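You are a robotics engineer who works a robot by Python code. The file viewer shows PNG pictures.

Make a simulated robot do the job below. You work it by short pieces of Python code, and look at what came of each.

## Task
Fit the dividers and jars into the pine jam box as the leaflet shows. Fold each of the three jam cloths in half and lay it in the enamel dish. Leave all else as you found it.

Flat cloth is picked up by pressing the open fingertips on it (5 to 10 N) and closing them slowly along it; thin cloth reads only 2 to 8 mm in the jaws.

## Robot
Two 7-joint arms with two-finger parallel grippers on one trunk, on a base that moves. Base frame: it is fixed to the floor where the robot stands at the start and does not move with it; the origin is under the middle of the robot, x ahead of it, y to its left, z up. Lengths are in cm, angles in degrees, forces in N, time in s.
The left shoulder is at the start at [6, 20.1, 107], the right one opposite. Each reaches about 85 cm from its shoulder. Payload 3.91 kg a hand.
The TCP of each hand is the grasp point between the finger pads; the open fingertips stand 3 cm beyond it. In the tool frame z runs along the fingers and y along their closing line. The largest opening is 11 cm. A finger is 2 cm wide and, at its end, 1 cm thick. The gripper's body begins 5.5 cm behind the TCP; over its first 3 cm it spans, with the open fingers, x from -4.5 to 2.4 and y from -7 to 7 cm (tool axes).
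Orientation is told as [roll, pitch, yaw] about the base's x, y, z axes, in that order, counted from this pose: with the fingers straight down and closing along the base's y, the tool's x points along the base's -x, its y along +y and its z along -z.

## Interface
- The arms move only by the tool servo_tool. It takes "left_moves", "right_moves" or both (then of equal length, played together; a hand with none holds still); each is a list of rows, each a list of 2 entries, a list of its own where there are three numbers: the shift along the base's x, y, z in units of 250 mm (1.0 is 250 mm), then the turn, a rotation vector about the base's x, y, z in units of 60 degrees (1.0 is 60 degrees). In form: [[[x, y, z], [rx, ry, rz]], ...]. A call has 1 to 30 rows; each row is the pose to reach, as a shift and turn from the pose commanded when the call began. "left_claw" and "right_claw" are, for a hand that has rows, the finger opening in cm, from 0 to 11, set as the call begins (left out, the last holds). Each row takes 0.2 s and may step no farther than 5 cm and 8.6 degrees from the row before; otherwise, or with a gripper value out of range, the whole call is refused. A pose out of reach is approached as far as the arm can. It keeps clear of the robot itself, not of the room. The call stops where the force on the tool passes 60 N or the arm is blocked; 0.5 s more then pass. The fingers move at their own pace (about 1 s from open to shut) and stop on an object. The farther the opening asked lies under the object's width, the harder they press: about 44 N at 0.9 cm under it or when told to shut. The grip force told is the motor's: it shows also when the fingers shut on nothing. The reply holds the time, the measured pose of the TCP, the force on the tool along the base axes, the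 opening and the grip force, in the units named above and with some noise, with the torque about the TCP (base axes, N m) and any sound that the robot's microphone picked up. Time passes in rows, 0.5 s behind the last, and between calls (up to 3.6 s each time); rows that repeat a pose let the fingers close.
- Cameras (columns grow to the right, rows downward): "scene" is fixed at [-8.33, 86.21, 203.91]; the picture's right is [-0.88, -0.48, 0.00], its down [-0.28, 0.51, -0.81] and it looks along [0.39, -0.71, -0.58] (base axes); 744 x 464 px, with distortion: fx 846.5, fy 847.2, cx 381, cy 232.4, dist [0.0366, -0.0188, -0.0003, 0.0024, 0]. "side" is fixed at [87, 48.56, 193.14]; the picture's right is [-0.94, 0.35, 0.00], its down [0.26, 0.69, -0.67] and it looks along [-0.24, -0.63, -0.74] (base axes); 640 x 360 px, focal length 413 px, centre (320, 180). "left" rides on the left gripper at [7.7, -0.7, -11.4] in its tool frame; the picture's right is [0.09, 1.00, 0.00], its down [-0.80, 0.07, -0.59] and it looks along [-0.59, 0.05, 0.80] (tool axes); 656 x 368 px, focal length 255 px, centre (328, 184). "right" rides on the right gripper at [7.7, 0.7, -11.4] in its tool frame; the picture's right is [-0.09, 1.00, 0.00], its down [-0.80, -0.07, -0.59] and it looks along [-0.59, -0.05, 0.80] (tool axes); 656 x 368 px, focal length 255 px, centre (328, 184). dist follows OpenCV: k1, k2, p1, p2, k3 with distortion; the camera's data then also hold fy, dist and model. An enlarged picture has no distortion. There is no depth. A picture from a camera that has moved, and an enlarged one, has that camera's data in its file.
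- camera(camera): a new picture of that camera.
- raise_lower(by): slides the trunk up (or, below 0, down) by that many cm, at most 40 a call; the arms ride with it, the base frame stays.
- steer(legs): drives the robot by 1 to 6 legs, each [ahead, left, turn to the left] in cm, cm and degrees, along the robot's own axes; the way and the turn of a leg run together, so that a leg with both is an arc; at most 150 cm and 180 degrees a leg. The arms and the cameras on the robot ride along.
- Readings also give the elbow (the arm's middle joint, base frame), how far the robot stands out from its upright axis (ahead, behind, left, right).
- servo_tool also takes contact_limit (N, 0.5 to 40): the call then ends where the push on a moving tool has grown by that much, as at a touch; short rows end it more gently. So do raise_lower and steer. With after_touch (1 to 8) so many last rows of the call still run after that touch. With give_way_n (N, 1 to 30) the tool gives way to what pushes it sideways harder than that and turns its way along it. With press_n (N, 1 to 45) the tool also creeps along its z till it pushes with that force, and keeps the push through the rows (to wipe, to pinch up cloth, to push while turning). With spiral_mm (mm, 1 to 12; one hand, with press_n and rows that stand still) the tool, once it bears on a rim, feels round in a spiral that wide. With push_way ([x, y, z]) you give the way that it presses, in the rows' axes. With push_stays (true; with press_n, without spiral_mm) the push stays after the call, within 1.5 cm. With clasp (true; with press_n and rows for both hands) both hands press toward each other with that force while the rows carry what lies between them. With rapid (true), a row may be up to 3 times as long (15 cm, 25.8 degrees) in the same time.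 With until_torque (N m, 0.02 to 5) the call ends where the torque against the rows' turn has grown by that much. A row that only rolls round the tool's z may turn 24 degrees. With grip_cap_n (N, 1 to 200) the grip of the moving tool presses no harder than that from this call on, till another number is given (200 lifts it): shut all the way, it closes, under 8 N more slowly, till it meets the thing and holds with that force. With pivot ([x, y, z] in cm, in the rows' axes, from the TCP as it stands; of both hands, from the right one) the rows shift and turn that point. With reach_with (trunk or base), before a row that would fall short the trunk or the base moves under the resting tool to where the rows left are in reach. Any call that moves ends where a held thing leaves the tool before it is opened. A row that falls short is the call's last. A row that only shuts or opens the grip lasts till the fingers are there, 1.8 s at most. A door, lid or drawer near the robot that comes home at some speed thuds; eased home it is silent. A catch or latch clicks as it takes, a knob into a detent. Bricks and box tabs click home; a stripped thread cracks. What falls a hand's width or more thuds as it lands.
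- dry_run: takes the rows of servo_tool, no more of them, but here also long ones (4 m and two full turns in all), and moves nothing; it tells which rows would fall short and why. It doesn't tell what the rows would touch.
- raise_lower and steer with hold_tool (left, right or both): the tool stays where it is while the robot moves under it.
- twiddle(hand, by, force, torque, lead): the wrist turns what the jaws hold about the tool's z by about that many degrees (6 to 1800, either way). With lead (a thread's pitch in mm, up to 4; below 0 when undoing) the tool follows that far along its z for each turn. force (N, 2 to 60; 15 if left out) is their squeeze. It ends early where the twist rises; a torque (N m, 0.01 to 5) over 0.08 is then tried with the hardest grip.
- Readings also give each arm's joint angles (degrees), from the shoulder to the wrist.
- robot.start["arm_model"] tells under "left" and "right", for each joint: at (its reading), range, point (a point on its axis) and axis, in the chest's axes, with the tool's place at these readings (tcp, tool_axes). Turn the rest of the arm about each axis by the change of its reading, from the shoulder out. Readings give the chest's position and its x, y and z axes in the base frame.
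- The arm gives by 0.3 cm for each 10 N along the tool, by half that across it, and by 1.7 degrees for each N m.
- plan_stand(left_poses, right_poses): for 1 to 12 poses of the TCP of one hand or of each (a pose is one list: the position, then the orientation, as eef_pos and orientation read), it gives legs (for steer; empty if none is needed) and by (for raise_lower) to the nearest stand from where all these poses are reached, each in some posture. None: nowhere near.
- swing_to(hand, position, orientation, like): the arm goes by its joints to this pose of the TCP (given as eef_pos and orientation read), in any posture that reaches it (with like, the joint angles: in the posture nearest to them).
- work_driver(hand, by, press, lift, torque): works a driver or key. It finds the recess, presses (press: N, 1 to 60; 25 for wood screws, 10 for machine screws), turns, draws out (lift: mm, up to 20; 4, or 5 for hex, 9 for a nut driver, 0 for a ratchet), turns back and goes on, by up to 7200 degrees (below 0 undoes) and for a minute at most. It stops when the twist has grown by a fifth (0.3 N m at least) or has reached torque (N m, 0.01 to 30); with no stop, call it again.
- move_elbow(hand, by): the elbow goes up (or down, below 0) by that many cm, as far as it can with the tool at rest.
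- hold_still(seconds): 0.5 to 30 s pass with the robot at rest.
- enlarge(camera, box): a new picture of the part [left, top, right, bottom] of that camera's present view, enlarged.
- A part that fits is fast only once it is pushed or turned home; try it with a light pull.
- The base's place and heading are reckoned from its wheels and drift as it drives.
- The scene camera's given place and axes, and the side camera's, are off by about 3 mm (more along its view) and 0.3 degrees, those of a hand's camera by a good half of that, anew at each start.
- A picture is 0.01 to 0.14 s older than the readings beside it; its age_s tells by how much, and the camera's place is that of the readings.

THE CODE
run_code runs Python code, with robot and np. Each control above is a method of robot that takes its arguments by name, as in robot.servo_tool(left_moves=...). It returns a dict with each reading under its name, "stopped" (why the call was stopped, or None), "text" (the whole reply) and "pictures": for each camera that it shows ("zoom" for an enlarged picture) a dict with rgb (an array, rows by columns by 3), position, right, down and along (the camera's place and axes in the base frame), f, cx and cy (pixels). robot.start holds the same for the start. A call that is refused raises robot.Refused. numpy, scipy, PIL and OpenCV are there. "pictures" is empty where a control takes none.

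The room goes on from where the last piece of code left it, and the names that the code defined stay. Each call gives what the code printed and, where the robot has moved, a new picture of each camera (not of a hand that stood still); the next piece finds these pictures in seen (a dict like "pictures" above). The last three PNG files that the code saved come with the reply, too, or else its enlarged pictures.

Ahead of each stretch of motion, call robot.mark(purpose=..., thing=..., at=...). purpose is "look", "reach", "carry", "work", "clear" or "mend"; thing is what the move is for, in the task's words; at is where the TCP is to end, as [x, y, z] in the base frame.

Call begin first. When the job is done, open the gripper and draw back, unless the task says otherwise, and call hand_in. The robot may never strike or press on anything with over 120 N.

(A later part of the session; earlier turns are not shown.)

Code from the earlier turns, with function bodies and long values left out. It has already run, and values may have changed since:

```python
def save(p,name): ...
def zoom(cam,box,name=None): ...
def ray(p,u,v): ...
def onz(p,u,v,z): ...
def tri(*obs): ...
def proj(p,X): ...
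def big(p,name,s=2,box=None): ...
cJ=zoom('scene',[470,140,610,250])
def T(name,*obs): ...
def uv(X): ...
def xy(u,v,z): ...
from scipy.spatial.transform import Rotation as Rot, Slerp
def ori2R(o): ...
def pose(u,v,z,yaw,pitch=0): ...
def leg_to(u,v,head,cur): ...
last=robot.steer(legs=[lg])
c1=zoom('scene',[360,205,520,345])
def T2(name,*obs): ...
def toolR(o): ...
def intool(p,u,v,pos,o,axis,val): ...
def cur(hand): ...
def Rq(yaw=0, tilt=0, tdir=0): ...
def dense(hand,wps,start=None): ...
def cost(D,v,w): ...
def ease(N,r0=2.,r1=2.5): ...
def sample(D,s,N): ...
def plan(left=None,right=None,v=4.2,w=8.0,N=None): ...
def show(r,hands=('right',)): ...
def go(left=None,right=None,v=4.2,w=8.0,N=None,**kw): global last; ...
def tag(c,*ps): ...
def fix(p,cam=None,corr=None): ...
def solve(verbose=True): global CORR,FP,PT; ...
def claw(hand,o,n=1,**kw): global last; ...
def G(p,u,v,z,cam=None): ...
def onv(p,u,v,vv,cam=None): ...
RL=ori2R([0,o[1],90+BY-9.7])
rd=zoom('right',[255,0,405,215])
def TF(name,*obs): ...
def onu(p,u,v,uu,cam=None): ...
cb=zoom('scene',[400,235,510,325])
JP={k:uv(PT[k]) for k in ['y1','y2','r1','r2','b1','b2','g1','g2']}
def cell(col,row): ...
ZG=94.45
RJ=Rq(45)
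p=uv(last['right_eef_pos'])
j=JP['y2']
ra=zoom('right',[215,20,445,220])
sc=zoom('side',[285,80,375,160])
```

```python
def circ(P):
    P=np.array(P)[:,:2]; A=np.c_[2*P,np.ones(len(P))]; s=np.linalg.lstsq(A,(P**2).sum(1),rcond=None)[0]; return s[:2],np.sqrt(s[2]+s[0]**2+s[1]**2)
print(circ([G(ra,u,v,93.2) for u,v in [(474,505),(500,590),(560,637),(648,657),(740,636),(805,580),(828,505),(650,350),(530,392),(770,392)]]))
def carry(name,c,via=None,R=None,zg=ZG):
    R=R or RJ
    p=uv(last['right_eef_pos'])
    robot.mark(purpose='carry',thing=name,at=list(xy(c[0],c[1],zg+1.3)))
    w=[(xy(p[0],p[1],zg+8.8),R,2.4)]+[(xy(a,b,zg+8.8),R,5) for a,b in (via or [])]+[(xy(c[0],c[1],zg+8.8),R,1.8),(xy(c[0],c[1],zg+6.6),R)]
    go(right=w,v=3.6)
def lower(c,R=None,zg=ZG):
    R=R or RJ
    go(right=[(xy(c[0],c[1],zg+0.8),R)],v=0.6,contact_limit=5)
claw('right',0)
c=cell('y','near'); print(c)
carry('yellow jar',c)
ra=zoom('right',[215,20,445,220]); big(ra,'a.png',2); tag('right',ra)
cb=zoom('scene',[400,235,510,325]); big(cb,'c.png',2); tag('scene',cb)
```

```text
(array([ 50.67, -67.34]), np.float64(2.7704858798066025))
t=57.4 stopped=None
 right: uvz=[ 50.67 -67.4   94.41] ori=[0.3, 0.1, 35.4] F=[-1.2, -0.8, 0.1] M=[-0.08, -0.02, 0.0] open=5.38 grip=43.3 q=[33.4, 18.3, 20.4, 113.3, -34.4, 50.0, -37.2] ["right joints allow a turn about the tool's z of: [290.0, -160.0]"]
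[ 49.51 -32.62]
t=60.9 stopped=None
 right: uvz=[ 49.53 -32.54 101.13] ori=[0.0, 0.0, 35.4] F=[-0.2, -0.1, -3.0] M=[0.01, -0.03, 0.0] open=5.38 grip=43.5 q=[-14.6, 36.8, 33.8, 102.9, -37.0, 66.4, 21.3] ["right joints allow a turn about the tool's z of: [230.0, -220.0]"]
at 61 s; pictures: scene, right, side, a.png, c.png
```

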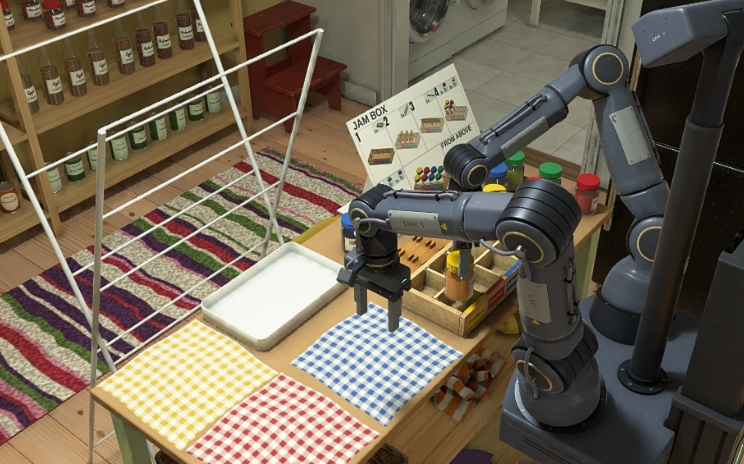

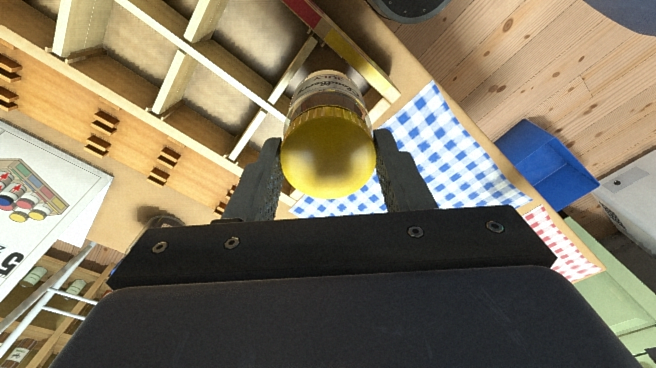

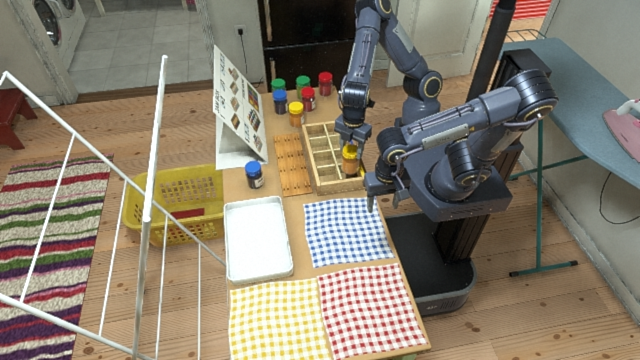

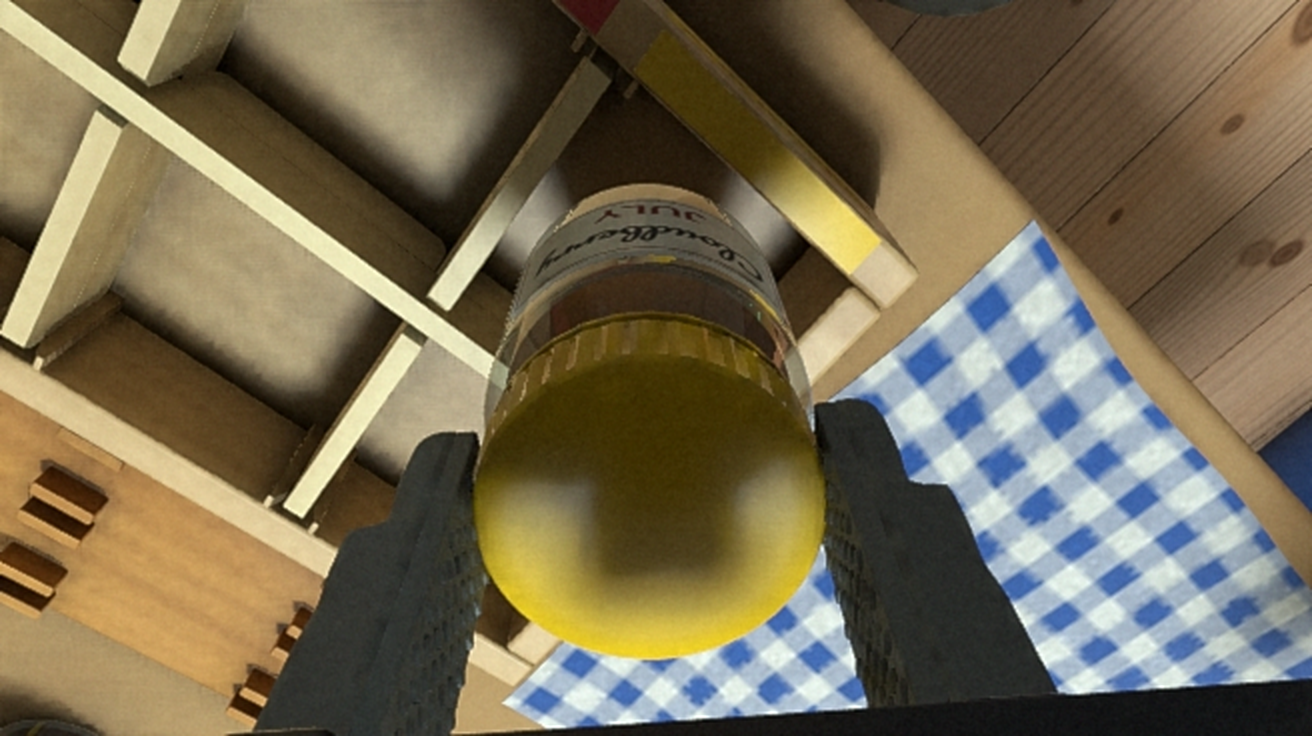

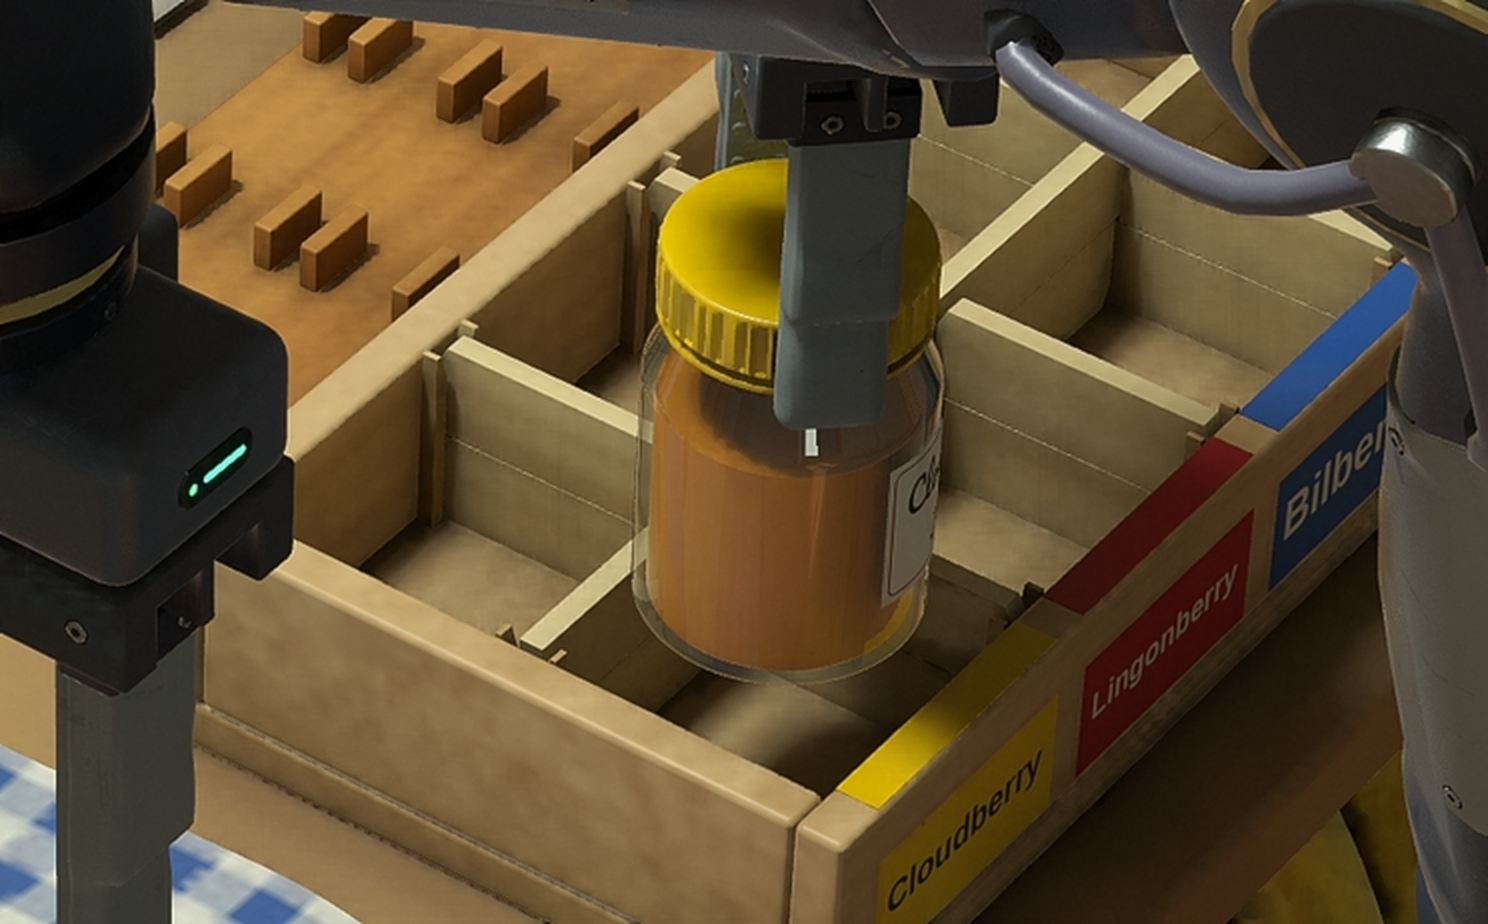

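```python
def release(name,o=8.0):
    p=uv(last['right_eef_pos']); robot.mark(purpose='clear',thing=name,at=list(xy(p[0],p[1],p[2]+4))); claw('right',o)
def reach(name,k,R=None,zg=ZG,Rup=None):
    R=R or RJ; p=uv(last['right_eef_pos']); j=JP[k]
    robot.mark(purpose='reach',thing=name,at=list(xy(j[0],j[1],zg)))
    go(right=[(xy(p[0],p[1],101),Rup or RJ,2.2),(xy(j[0],j[1],100.5),R,2.8),(xy(j[0],j[1],zg),R)],v=3.8)
lower(c)
if last['stopped'] and last['right_eef_pos'][2]<96.1:
    release('yellow jar'); reach('second yellow jar','y1')
    ra=zoom('right',[215,20,445,220]); big(ra,'a.png',2); tag('right',ra)
```

```text
t=64.2 stopped=stopped in row 13 (right hand): the force on the tool changed by as much as was asked; the commanded pose now lies on the row's line, as far along as the tool got
 right: uvz=[ 49.5  -32.67  95.61] ori=[-0.1, 0.0, 35.4] F=[-0.1, -0.1, -2.0] M=[0.01, -0.14, -0.01] open=5.38 grip=43.8 q=[-14.2, 42.0, 30.8, 106.9, -42.6, 58.6, 25.2] ["right joints allow a turn about the tool's z of: [230.0, -220.0]", "stopped in row 13 (right hand): the force on the tool changed by as much as was asked; the commanded pose now lies on the row's line, as far along as the tool got"]
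t=65.0 stopped=None
 right: uvz=[ 49.5  -32.66  95.67] ori=[-0.1, 0.0, 35.4] F=[-0.5, -0.2, 0.0] M=[0.03, -0.07, 0.0] open=7.97 grip=0.0 q=[-14.2, 42.0, 30.8, 106.8, -42.5, 58.7, 25.1] ["right joints allow a turn about the tool's z of: [230.0, -220.0]"]
t=68.3 stopped=None
 right: uvz=[ 63.05 -67.67  94.36] ori=[0.0, 0.0, 35.0] F=[-0.6, -0.2, 0.2] M=[0.03, -0.06, 0.0] open=7.97 grip=0.1 q=[29.3, 36.2, 25.6, 86.9, -39.7, 62.6, -34.0] ["right joints allow a turn about the tool's z of: [270.0, -150.0]"]
at 68 s; pictures: scene, right, side, a.png
```

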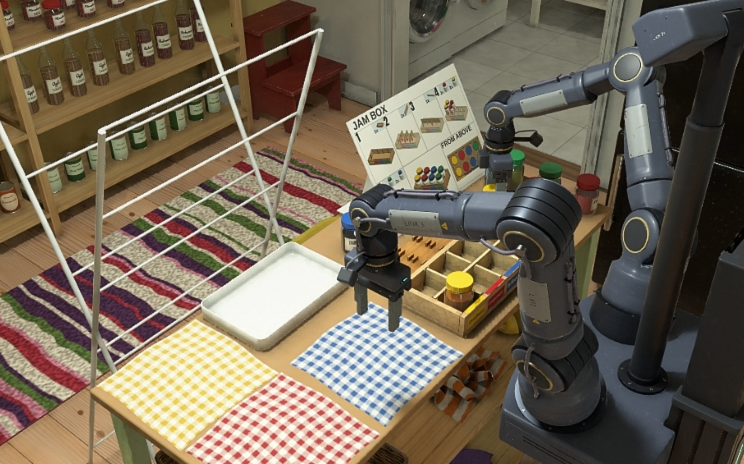

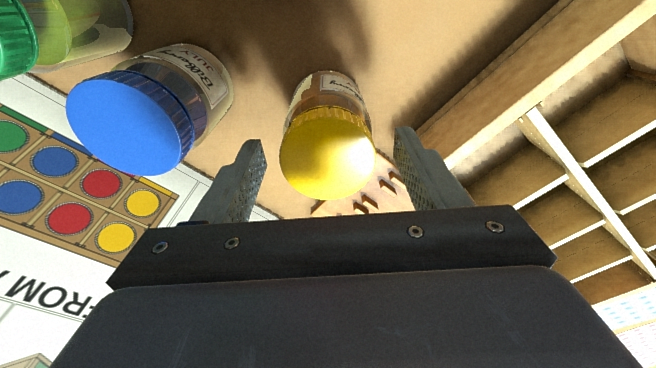

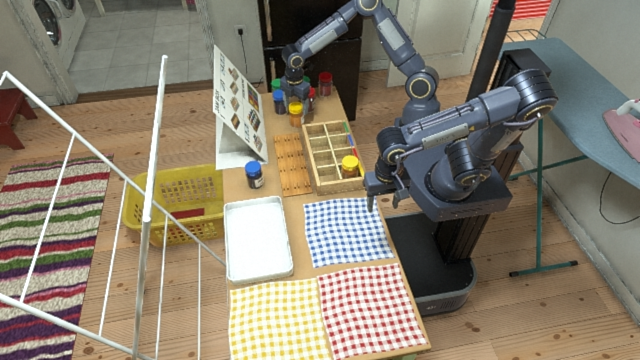

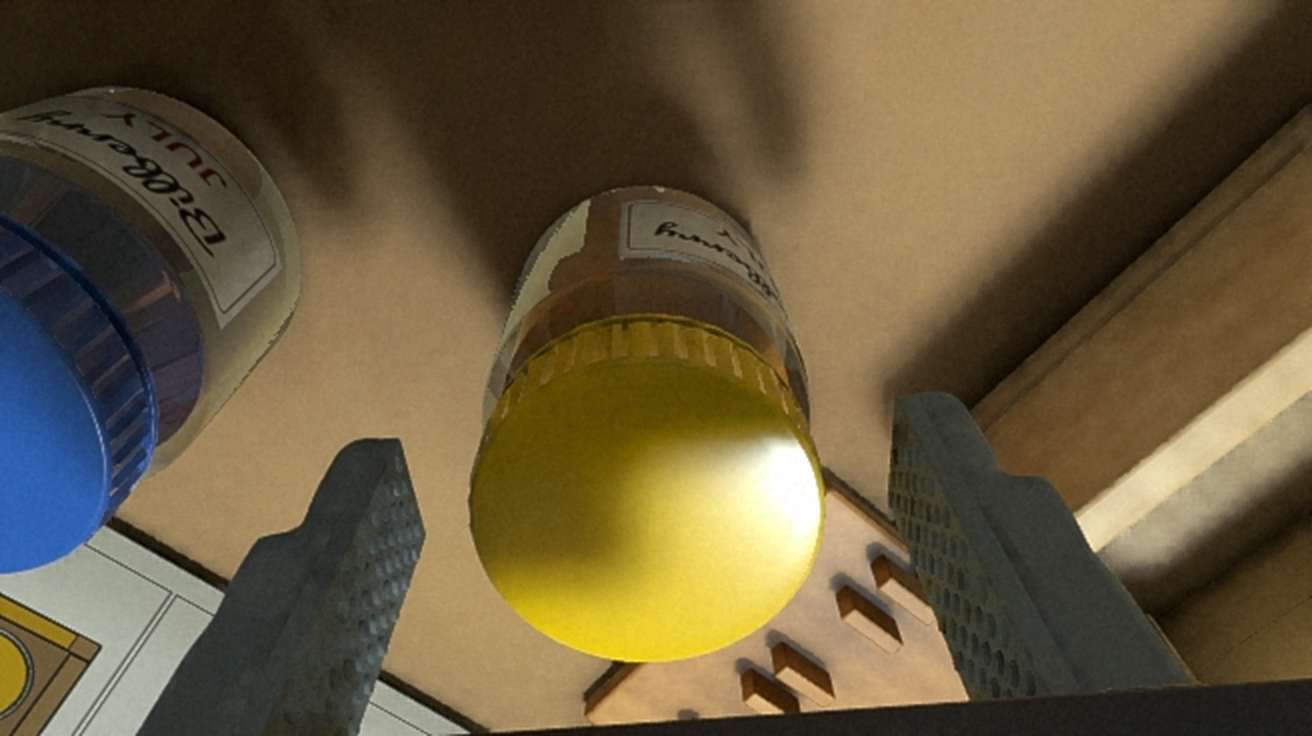

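```python
def put(name,c,via=None,R=None,zg=ZG):
    claw('right',0)
    assert 5.0<last['right_opening']<5.8
    z0=last['right_eef_pos'][2]
    carry(name,c,via,R,zg); assert not last['stopped']
    lower(c,R,zg)
    assert last['right_eef_pos'][2]<z0+1.7
    release(name)
put('second yellow jar',cell('y','far'))
reach('red jar','r1')
ra=zoom('right',[215,20,445,220]); big(ra,'a.png',1); tag('right',ra)
```

```text
t=69.8 stopped=None
 right: uvz=[ 63.04 -67.63  94.43] ori=[-0.1, 0.2, 35.1] F=[-1.5, -1.2, 2.9] M=[0.04, 0.07, 0.02] open=5.39 grip=43.7 q=[29.0, 36.2, 25.4, 86.9, -39.8, 62.8, -33.8] ["right joints allow a turn about the tool's z of: [270.0, -150.0]"]
t=73.4 stopped=None
 right: uvz=[ 57.1  -32.53 100.97] ori=[0.3, -0.5, 35.0] F=[-0.3, 0.0, -3.1] M=[-0.01, -0.05, -0.01] open=5.39 grip=43.0 q=[-12.8, 44.0, 31.4, 89.0, -39.0, 70.6, 13.2] ["right joints allow a turn about the tool's z of: [230.0, -200.0]"]
t=76.6 stopped=stopped in row 12 (right hand): the force on the tool changed by as much as was asked; the commanded pose now lies on the row's line, as far along as the tool got
 right: uvz=[ 57.11 -32.56  95.64] ori=[0.1, 0.3, 35.4] F=[-0.3, -0.2, -3.0] M=[0.02, -0.04, 0.0] open=5.39 grip=43.6 q=[-12.6, 48.5, 28.2, 91.8, -42.1, 64.1, 14.9] ["right joints allow a turn about the tool's z of: [230.0, -200.0]", "stopped in row 12 (right hand): the force on the tool changed by as much as was asked; the commanded pose now lies on the row's line, as far along as the tool got"]
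t=77.4 stopped=None
 right: uvz=[ 57.13 -32.53  95.68] ori=[-0.4, 0.4, 35.4] F=[-0.3, -0.3, 0.0] M=[0.03, -0.05, -0.01] open=7.99 grip=0.2 q=[-13.0, 48.5, 28.0, 91.8, -42.4, 64.3, 15.2] ["right joints allow a turn about the tool's z of: [230.0, -200.0]"]
t=81.4 stopped=None
 right: uvz=[ 56.76 -76.69  94.36] ori=[0.2, -0.2, 35.3] F=[-0.4, -0.3, -0.2] M=[0.06, -0.05, 0.0] open=7.99 grip=0.1 q=[41.5, 28.2, 22.3, 92.1, -34.2, 58.3, -50.2] ["right joints allow a turn about the tool's z of: [290.0, -140.0]"]
at 81 s; pictures: scene, right, side, a.png
```

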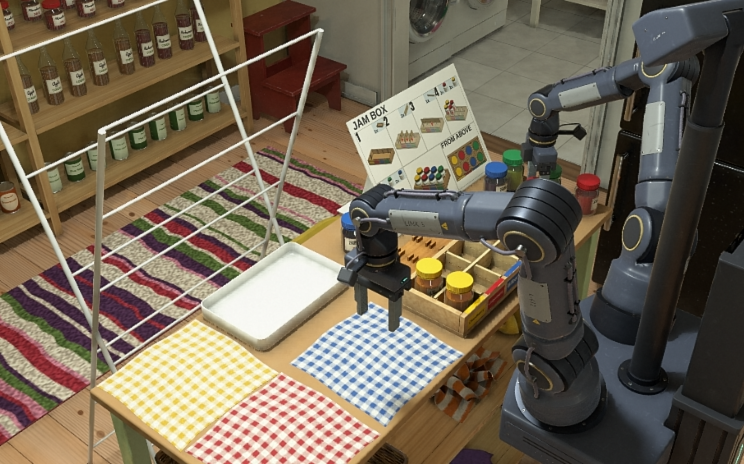

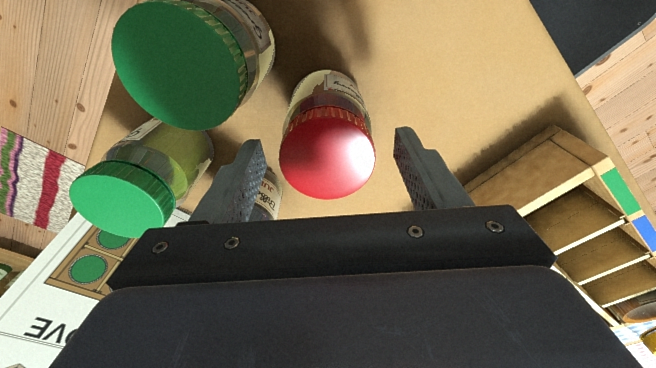

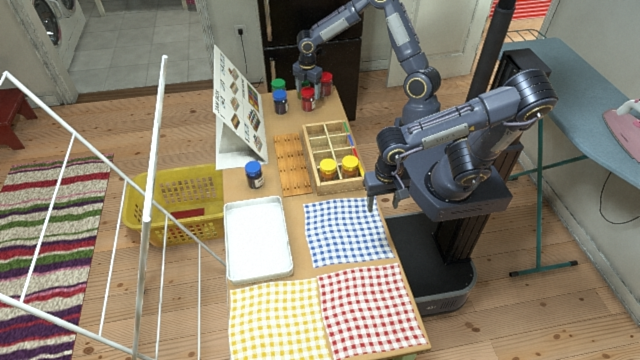

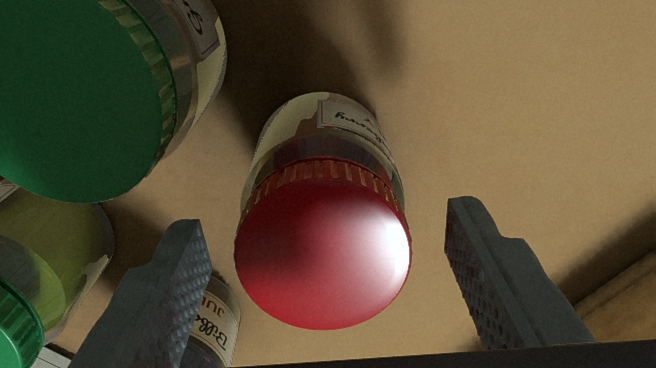

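```python
put('red jar',cell('r','far'))
reach('second red jar','r2')
ra=zoom('right',[215,20,445,220]); big(ra,'a.png',1); tag('right',ra)
```

```text
t=82.7 stopped=None
 right: uvz=[ 56.77 -76.7   94.41] ori=[0.3, -0.3, 35.3] F=[0.6, -0.2, -0.1] M=[0.04, -0.15, -0.02] open=5.4 grip=43.9 q=[41.6, 28.1, 22.4, 92.1, -34.0, 58.4, -50.4] ["right joints allow a turn about the tool's z of: [290.0, -140.0]"]
t=86.3 stopped=None
 right: uvz=[ 57.14 -40.07 101.  ] ori=[0.1, -0.1, 35.3] F=[-0.3, 0.1, -2.8] M=[-0.01, -0.04, 0.01] open=5.4 grip=43.7 q=[-3.1, 36.7, 31.8, 95.9, -38.4, 68.7, 5.5] ["right joints allow a turn about the tool's z of: [250.0, -200.0]"]
t=89.6 stopped=stopped in row 12 (right hand): the force on the tool changed by as much as was asked; the commanded pose now lies on the row's line, as far along as the tool got
 right: uvz=[ 57.13 -40.15  95.62] ori=[0.1, -0.1, 35.4] F=[0.1, 0.1, -2.8] M=[-0.02, 0.02, 0.01] open=5.4 grip=43.2 q=[-2.8, 41.2, 28.4, 99.5, -42.4, 60.9, 8.0] ["right joints allow a turn about the tool's z of: [240.0, -200.0]", "stopped in row 12 (right hand): the force on the tool changed by as much as was asked; the commanded pose now lies on the row's line, as far along as the tool got"]
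t=90.5 stopped=None
 right: uvz=[ 57.1  -40.09  95.61] ori=[-0.3, 0.1, 35.4] F=[-0.2, 0.1, 0.2] M=[-0.02, -0.04, 0.0] open=7.99 grip=0.0 q=[-3.2, 41.3, 28.2, 99.5, -42.6, 61.0, 8.3] ["right joints allow a turn about the tool's z of: [240.0, -200.0]"]
t=94.7 stopped=None
 right: uvz=[ 47.67 -86.02  94.37] ori=[0.1, 0.1, 35.4] F=[-0.2, 0.0, 0.1] M=[0.0, -0.03, -0.01] open=7.99 grip=0.1 q=[54.1, 20.9, 15.2, 95.1, -25.7, 54.0, -72.6] ["right joints allow a turn about the tool's z of: [310.0, -110.0]"]
at 95 s; pictures: scene, right, side, a.png
```

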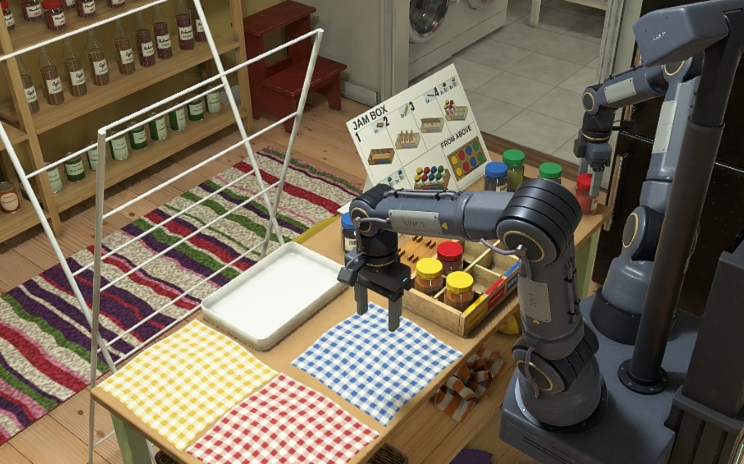

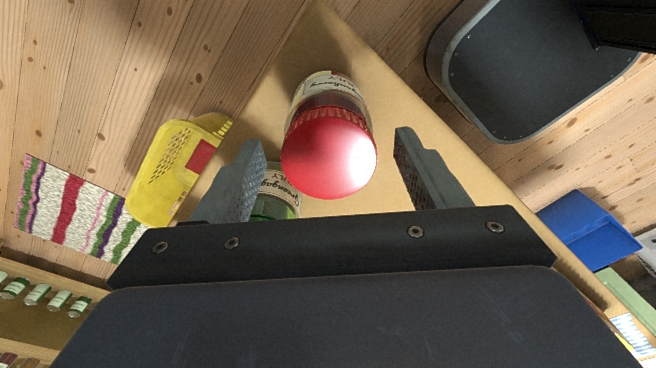

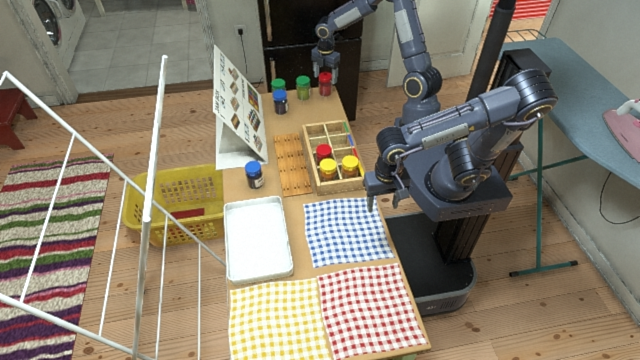

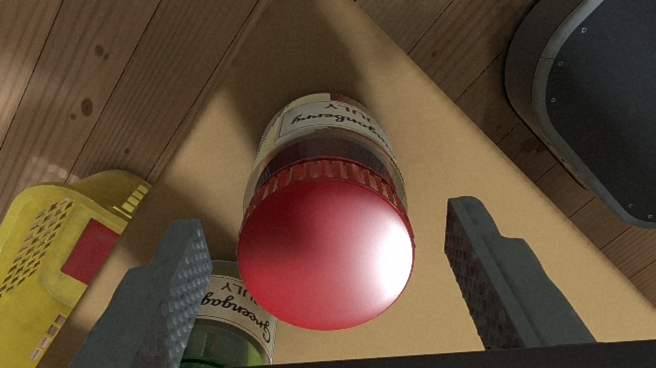

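```python
put('second red jar',cell('r','near'))
TB=22; RB0=Rq(0,TB,0); RB1=Rq(45,TB,45); off=2.0*np.sin(np.radians(TB)); ZB=92.45+2.0*np.cos(np.radians(TB))
p=uv(last['right_eef_pos']); j=JP['b2']
W=[(xy(p[0],p[1],101),RJ,2.2),(xy(j[0]-off-1.8,j[1],100),RB0,2.8),(xy(j[0]-off,j[1],ZB),RB0)]
d=robot.dry_run(**plan(right=W,v=3.6))['text']; print(d)
if 'every row' in d:
    robot.mark(purpose='reach',thing='blue jar',at=list(W[-1][0]))
    go(right=W,v=3.6)
    ra=zoom('right',[215,20,445,220]); big(ra,'a.png',2); tag('right',ra)
    sc=zoom('side',[225,130,315,210]); big(sc,'b.png',2); tag('side',sc)
```

```text
t=96.7 stopped=None
 right: uvz=[ 47.72 -85.96  94.39] ori=[0.3, 0.1, 35.3] F=[-1.6, -0.5, 0.0] M=[-0.12, 0.09, -0.03] open=5.38 grip=44.0 q=[54.0, 21.0, 15.2, 94.9, -25.6, 54.3, -72.6] ["right joints allow a turn about the tool's z of: [310.0, -110.0]"]
t=101.5 stopped=None
 right: uvz=[ 49.52 -40.15 101.15] ori=[0.0, -0.1, 35.4] F=[-0.1, 0.1, -3.2] M=[-0.02, -0.01, 0.0] open=5.38 grip=43.4 q=[-0.6, 28.8, 38.2, 110.6, -37.3, 64.9, 13.4] ["right joints allow a turn about the tool's z of: [250.0, -210.0]"]
t=104.8 stopped=stopped in row 13 (right hand): the force on the tool changed by as much as was asked; the commanded pose now lies on the row's line, as far along as the tool got
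 right: uvz=[ 49.58 -40.23  95.59] ori=[-0.1, -0.1, 35.4] F=[0.3, -0.8, -2.0] M=[-0.04, -0.1, 0.0] open=5.38 grip=43.9 q=[-0.4, 35.0, 34.8, 114.5, -44.7, 57.0, 18.4] ["right joints allow a turn about the tool's z of: [250.0, -210.0]", "stopped in row 13 (right hand): the force on the tool changed by as much as was asked; the commanded pose now lies on the row's line, as far along as the tool got"]
t=105.8 stopped=None
 right: uvz=[ 49.6  -40.24  95.64] ori=[-0.1, 0.0, 35.4] F=[-0.3, 0.1, -0.2] M=[-0.02, -0.04, 0.0] open=7.97 grip=0.1 q=[-0.4, 35.0, 34.8, 114.4, -44.6, 57.1, 18.3] ["right joints allow a turn about the tool's z of: [250.0, -210.0]"]
every row is in reach
t=109.0 stopped=None
 right: uvz=[ 81.4  -37.49  94.26] ori=[-0.1, -21.7, -9.8] F=[0.0, 0.1, -0.1] M=[-0.02, -0.01, 0.0] open=7.97 grip=0.1 q=[-10.1, 65.5, 19.3, 53.4, -52.5, 56.5, 39.9] ["right joints allow a turn about the tool's z of: [170.0, -210.0]"]
at 109 s; pictures: scene, right, side, a.png, b.png
```

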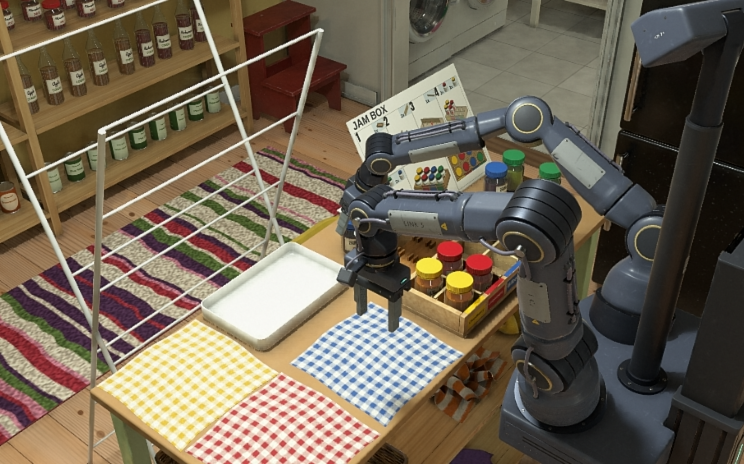

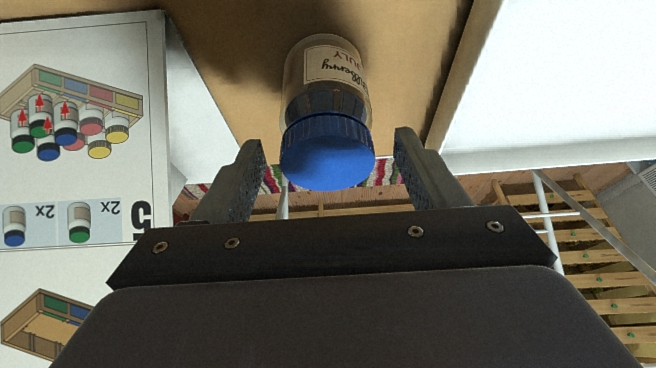

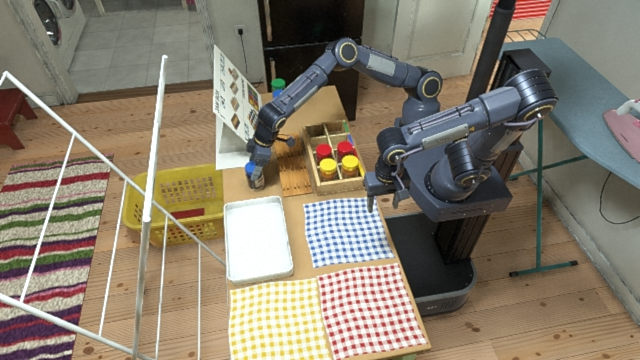

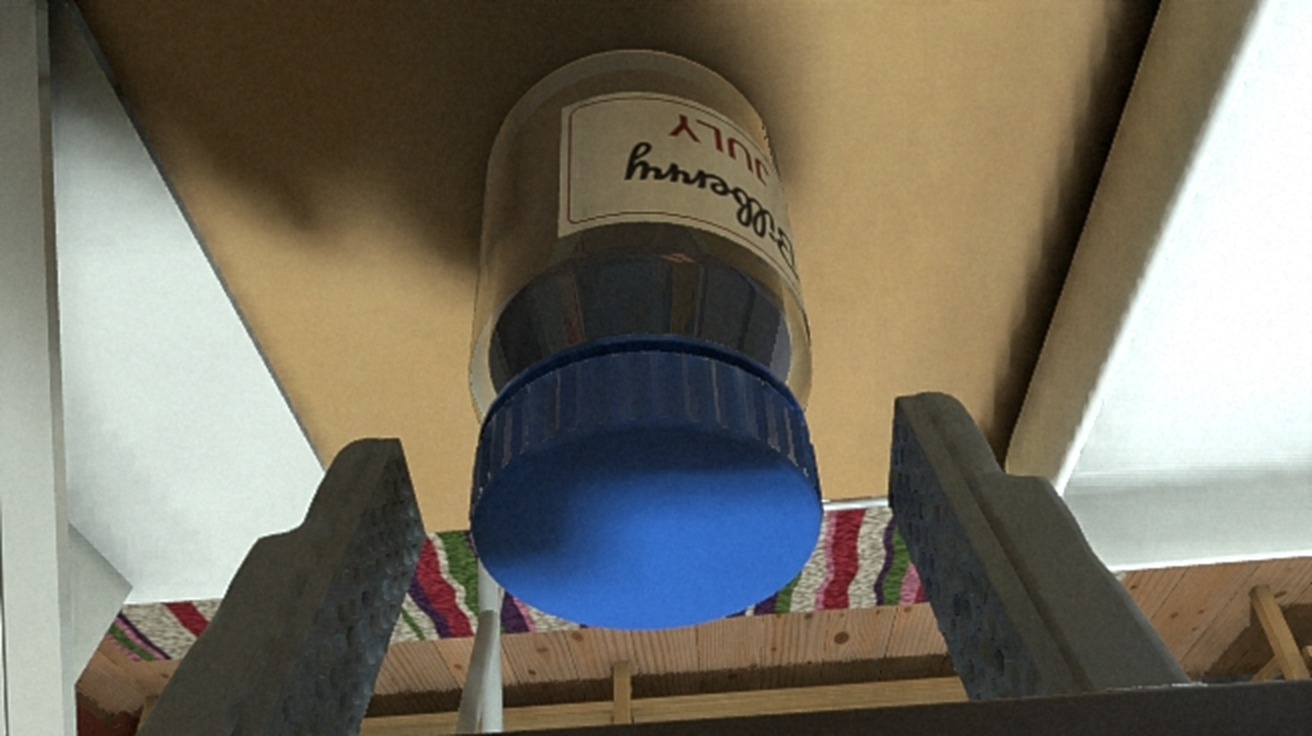

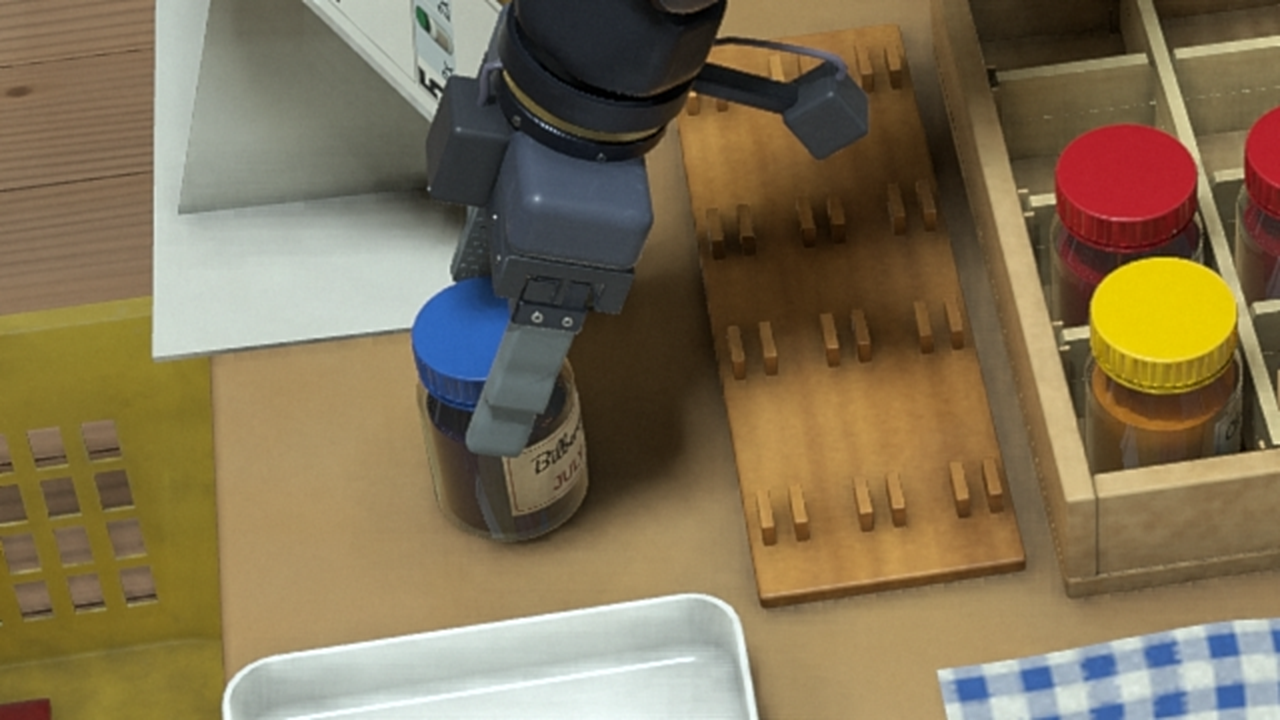

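```python
cc,rr=circ([G(ra,u,v,93.25) for u,v in [(470,530),(500,586),(560,617),(640,629),(730,615),(795,573),(822,518),(640,428),(540,452),(750,445)]]); print(cc,rr)
claw('right',0)
p=uv(last['right_eef_pos']); offb=cc[0]-p[0]; print(offb)
Rg=ori2R(last['right_orientation']); RB1=Rot.from_euler('z',45,degrees=True)*Rg
c=cell('b','far')-offb*np.array([.707,.707])
robot.mark(purpose='carry',thing='blue jar',at=list(xy(c[0],c[1],ZB+1.3)))
W=[(xy(p[0]-0.5,p[1],ZB+8.8),Rg,2.4),(xy(c[0],c[1],ZB+8.8),RB1,1.8),(xy(c[0],c[1],ZB+6.6),RB1)]
go(right=W,v=3.4)
ra=zoom('right',[215,20,445,220]); big(ra,'a.png',2); tag('right',ra)
sc=zoom('side',[280,110,370,190]); big(sc,'b.png',2); tag('side',sc)
```

```text
[ 82.25 -37.61] 2.7122185045759757
t=110.1 stopped=None
 right: uvz=[ 81.42 -37.5   94.21] ori=[0.1, -21.7, -9.9] F=[-0.4, -0.6, -0.3] M=[0.05, 0.0, 0.03] open=5.4 grip=43.6 q=[-10.1, 65.6, 19.3, 53.3, -52.3, 56.4, 39.8] ["right joints allow a turn about the tool's z of: [170.0, -210.0]"]
0.8239395079510103
t=113.1 stopped=None
 right: uvz=[ 56.52 -48.31 100.93] ori=[0.0, -22.0, 35.2] F=[0.2, -0.1, -3.2] M=[0.0, 0.05, 0.01] open=5.4 grip=43.2 q=[28.0, 21.4, 44.4, 114.9, -35.2, 40.1, -10.1] ["right joints allow a turn about the tool's z of: [270.0, -190.0]"]
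at 113 s; pictures: scene, right, side, a.png, b.png
```

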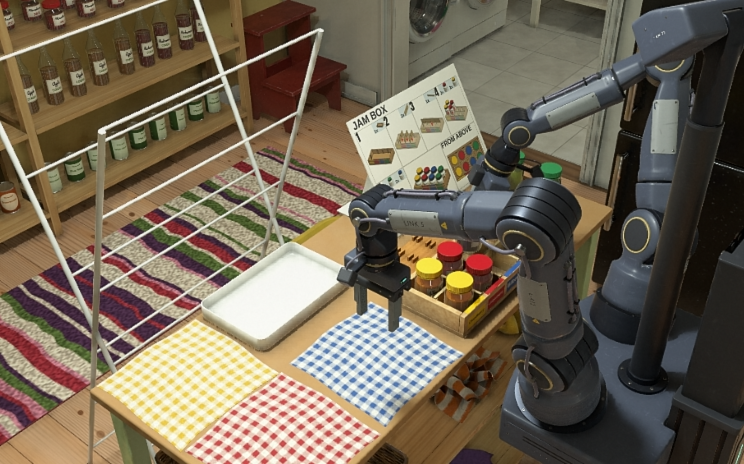

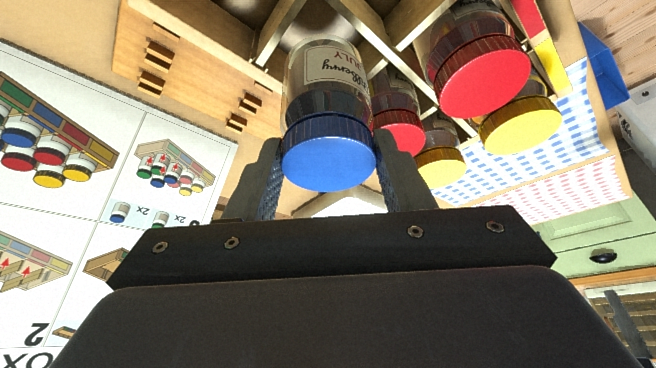

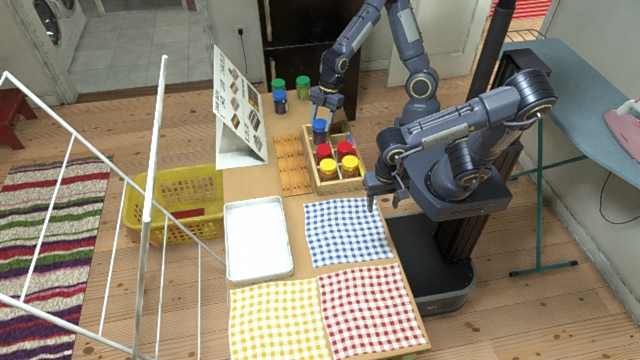

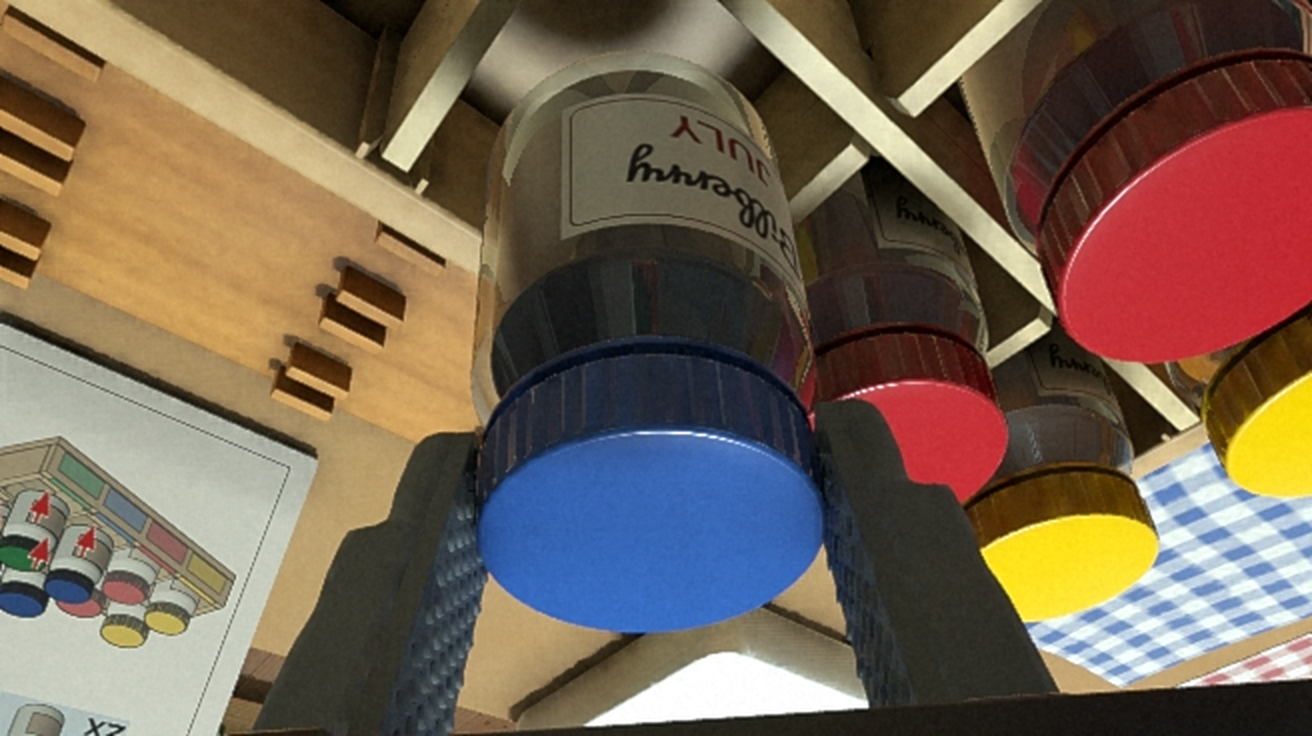

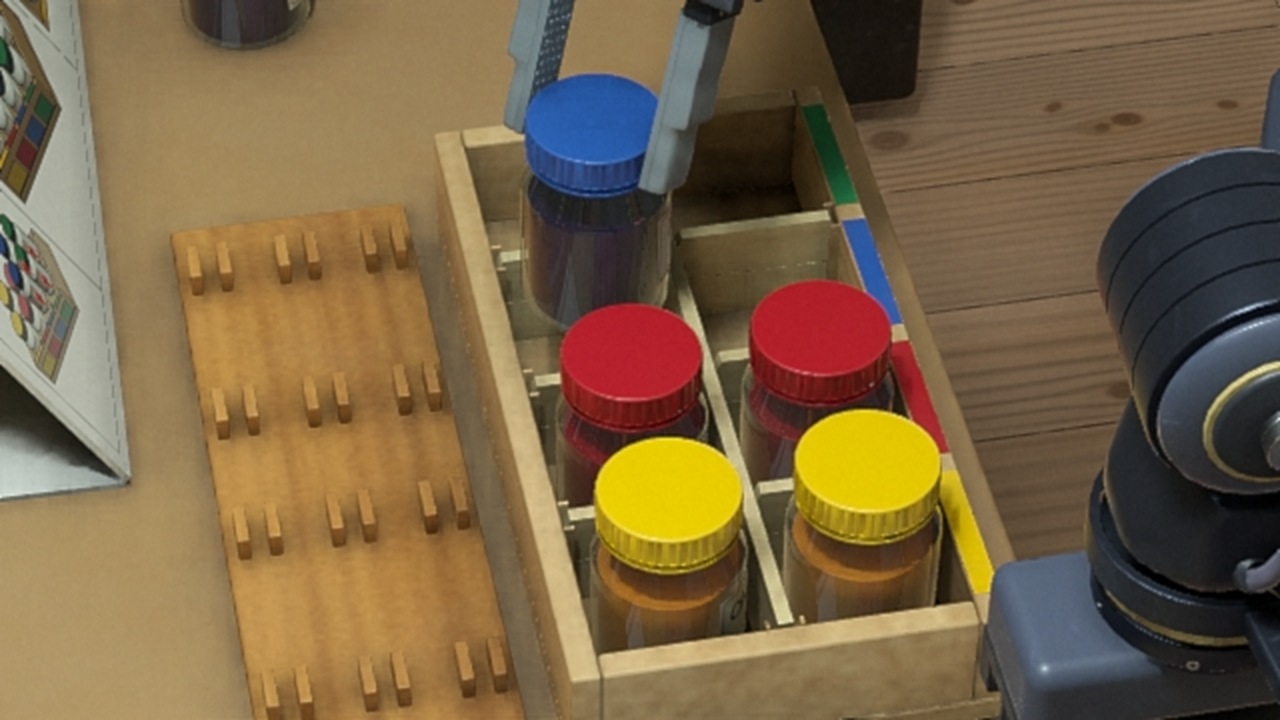

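```python
lower(c,RB1,ZB)
assert last['right_eef_pos'][2]<ZB+1.6
release('blue jar')
reach('second blue jar','b1',Rup=Rq(45,16,45))
ra=zoom('right',[215,20,445,220]); big(ra,'a.png',1); tag('right',ra)
```

```text
t=116.4 stopped=stopped in row 13 (right hand): the force on the tool changed by as much as was asked; the commanded pose now lies on the row's line, as far along as the tool got
 right: uvz=[ 56.6  -48.34  95.43] ori=[0.1, -21.4, 35.1] F=[0.1, -0.2, -3.3] M=[0.0, 0.03, 0.01] open=5.4 grip=44.2 q=[23.9, 27.6, 36.3, 117.8, -44.4, 32.3, -4.1] ["right joints allow a turn about the tool's z of: [270.0, -190.0]", "stopped in row 13 (right hand): the force on the tool changed by as much as was asked; the commanded pose now lies on the row's line, as far along as the tool got"]
t=117.3 stopped=None
 right: uvz=[ 56.56 -48.39  95.4 ] ori=[0.1, -21.9, 35.1] F=[-0.1, -0.1, -0.4] M=[0.02, -0.03, 0.0] open=7.99 grip=0.0 q=[24.3, 27.5, 36.3, 118.1, -44.5, 31.5, -4.3] ["right joints allow a turn about the tool's z of: [270.0, -190.0]"]
t=120.3 stopped=None
 right: uvz=[ 68.43 -76.83  94.4 ] ori=[-0.1, 0.0, 35.5] F=[-0.3, -0.1, 0.0] M=[0.01, -0.04, 0.0] open=7.99 grip=0.0 q=[35.6, 47.1, 31.1, 63.4, -43.9, 73.5, -47.0] ["right joints allow a turn about the tool's z of: [260.0, -130.0]"]
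at 120 s; pictures: scene, right, side, a.png
```

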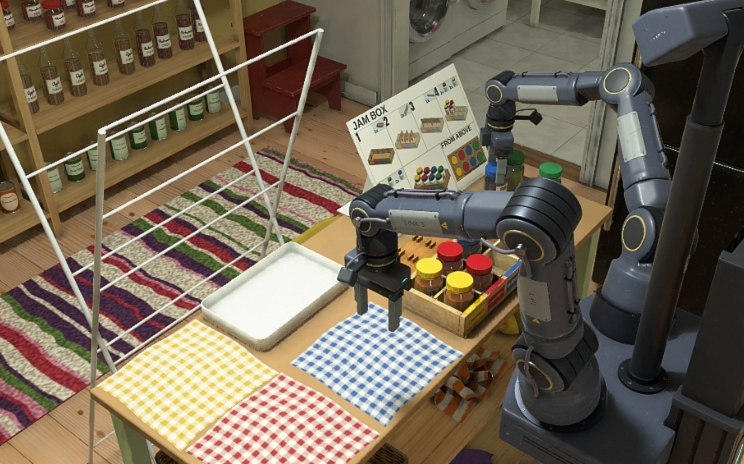

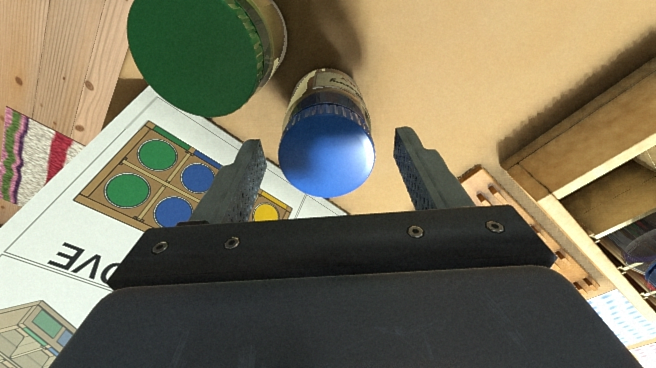

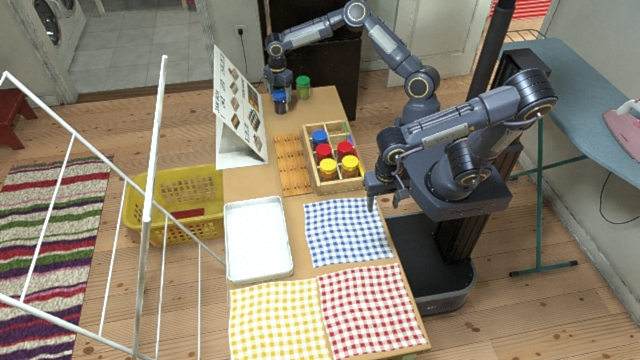

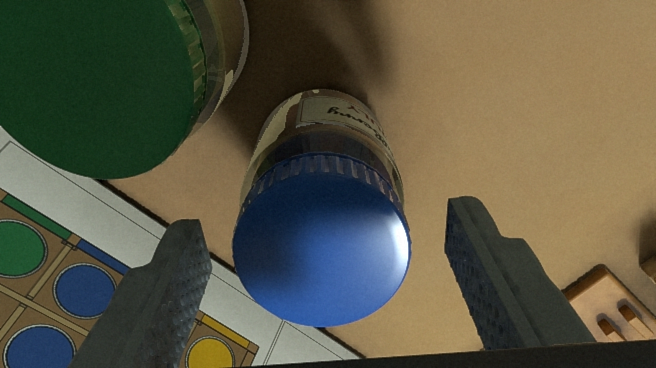

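```python
put('second blue jar',cell('b','near')+np.array([.05,.05]),via=[(52,-57)])
reach('green jar','g1')
ra=zoom('right',[215,20,445,220]); big(ra,'a.png',1); tag('right',ra)
```

```text
t=122.1 stopped=None
 right: uvz=[ 68.39 -76.82  94.42] ori=[-0.2, 0.1, 35.4] F=[0.8, -1.1, 0.0] M=[-0.12, -0.04, 0.0] open=5.38 grip=43.7 q=[35.6, 46.9, 31.0, 63.6, -43.9, 73.4, -46.9] ["right joints allow a turn about the tool's z of: [260.0, -130.0]"]
t=126.1 stopped=None
 right: uvz=[ 49.67 -47.75 101.07] ori=[0.1, 0.0, 35.0] F=[0.0, -0.1, -3.2] M=[0.01, 0.0, 0.01] open=5.38 grip=43.5 q=[15.6, 22.0, 42.6, 115.0, -36.9, 63.7, 2.2] ["right joints allow a turn about the tool's z of: [180.0, -200.0]"]
t=129.4 stopped=stopped in row 13 (right hand): the force on the tool changed by as much as was asked; the commanded pose now lies on the row's line, as far along as the tool got
 right: uvz=[ 49.71 -47.67  95.6 ] ori=[0.1, 0.1, 35.5] F=[0.4, -0.7, -2.3] M=[-0.05, -0.03, 0.0] open=5.38 grip=43.8 q=[14.0, 28.5, 37.5, 118.8, -44.6, 55.7, 7.3] ["right joints allow a turn about the tool's z of: [260.0, -200.0]", "stopped in row 13 (right hand): the force on the tool changed by as much as was asked; the commanded pose now lies on the row's line, as far along as the tool got"]
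t=130.4 stopped=None
 right: uvz=[ 49.69 -47.66  95.59] ori=[0.1, 0.1, 35.4] F=[-0.3, -0.2, 0.0] M=[0.03, -0.03, 0.0] open=7.97 grip=0.0 q=[13.9, 28.5, 37.5, 118.8, -44.6, 55.7, 7.3] ["right joints allow a turn about the tool's z of: [260.0, -200.0]"]
t=134.8 stopped=None
 right: uvz=[ 68.02 -84.65  94.47] ori=[0.1, 0.1, 35.5] F=[-0.2, -0.2, 0.0] M=[0.02, -0.04, 0.01] open=7.97 grip=0.0 q=[39.7, 50.6, 30.2, 51.0, -42.7, 78.0, -58.8] ["right joints allow a turn about the tool's z of: [250.0, -120.0]"]
at 135 s; pictures: scene, right, side, a.png
```

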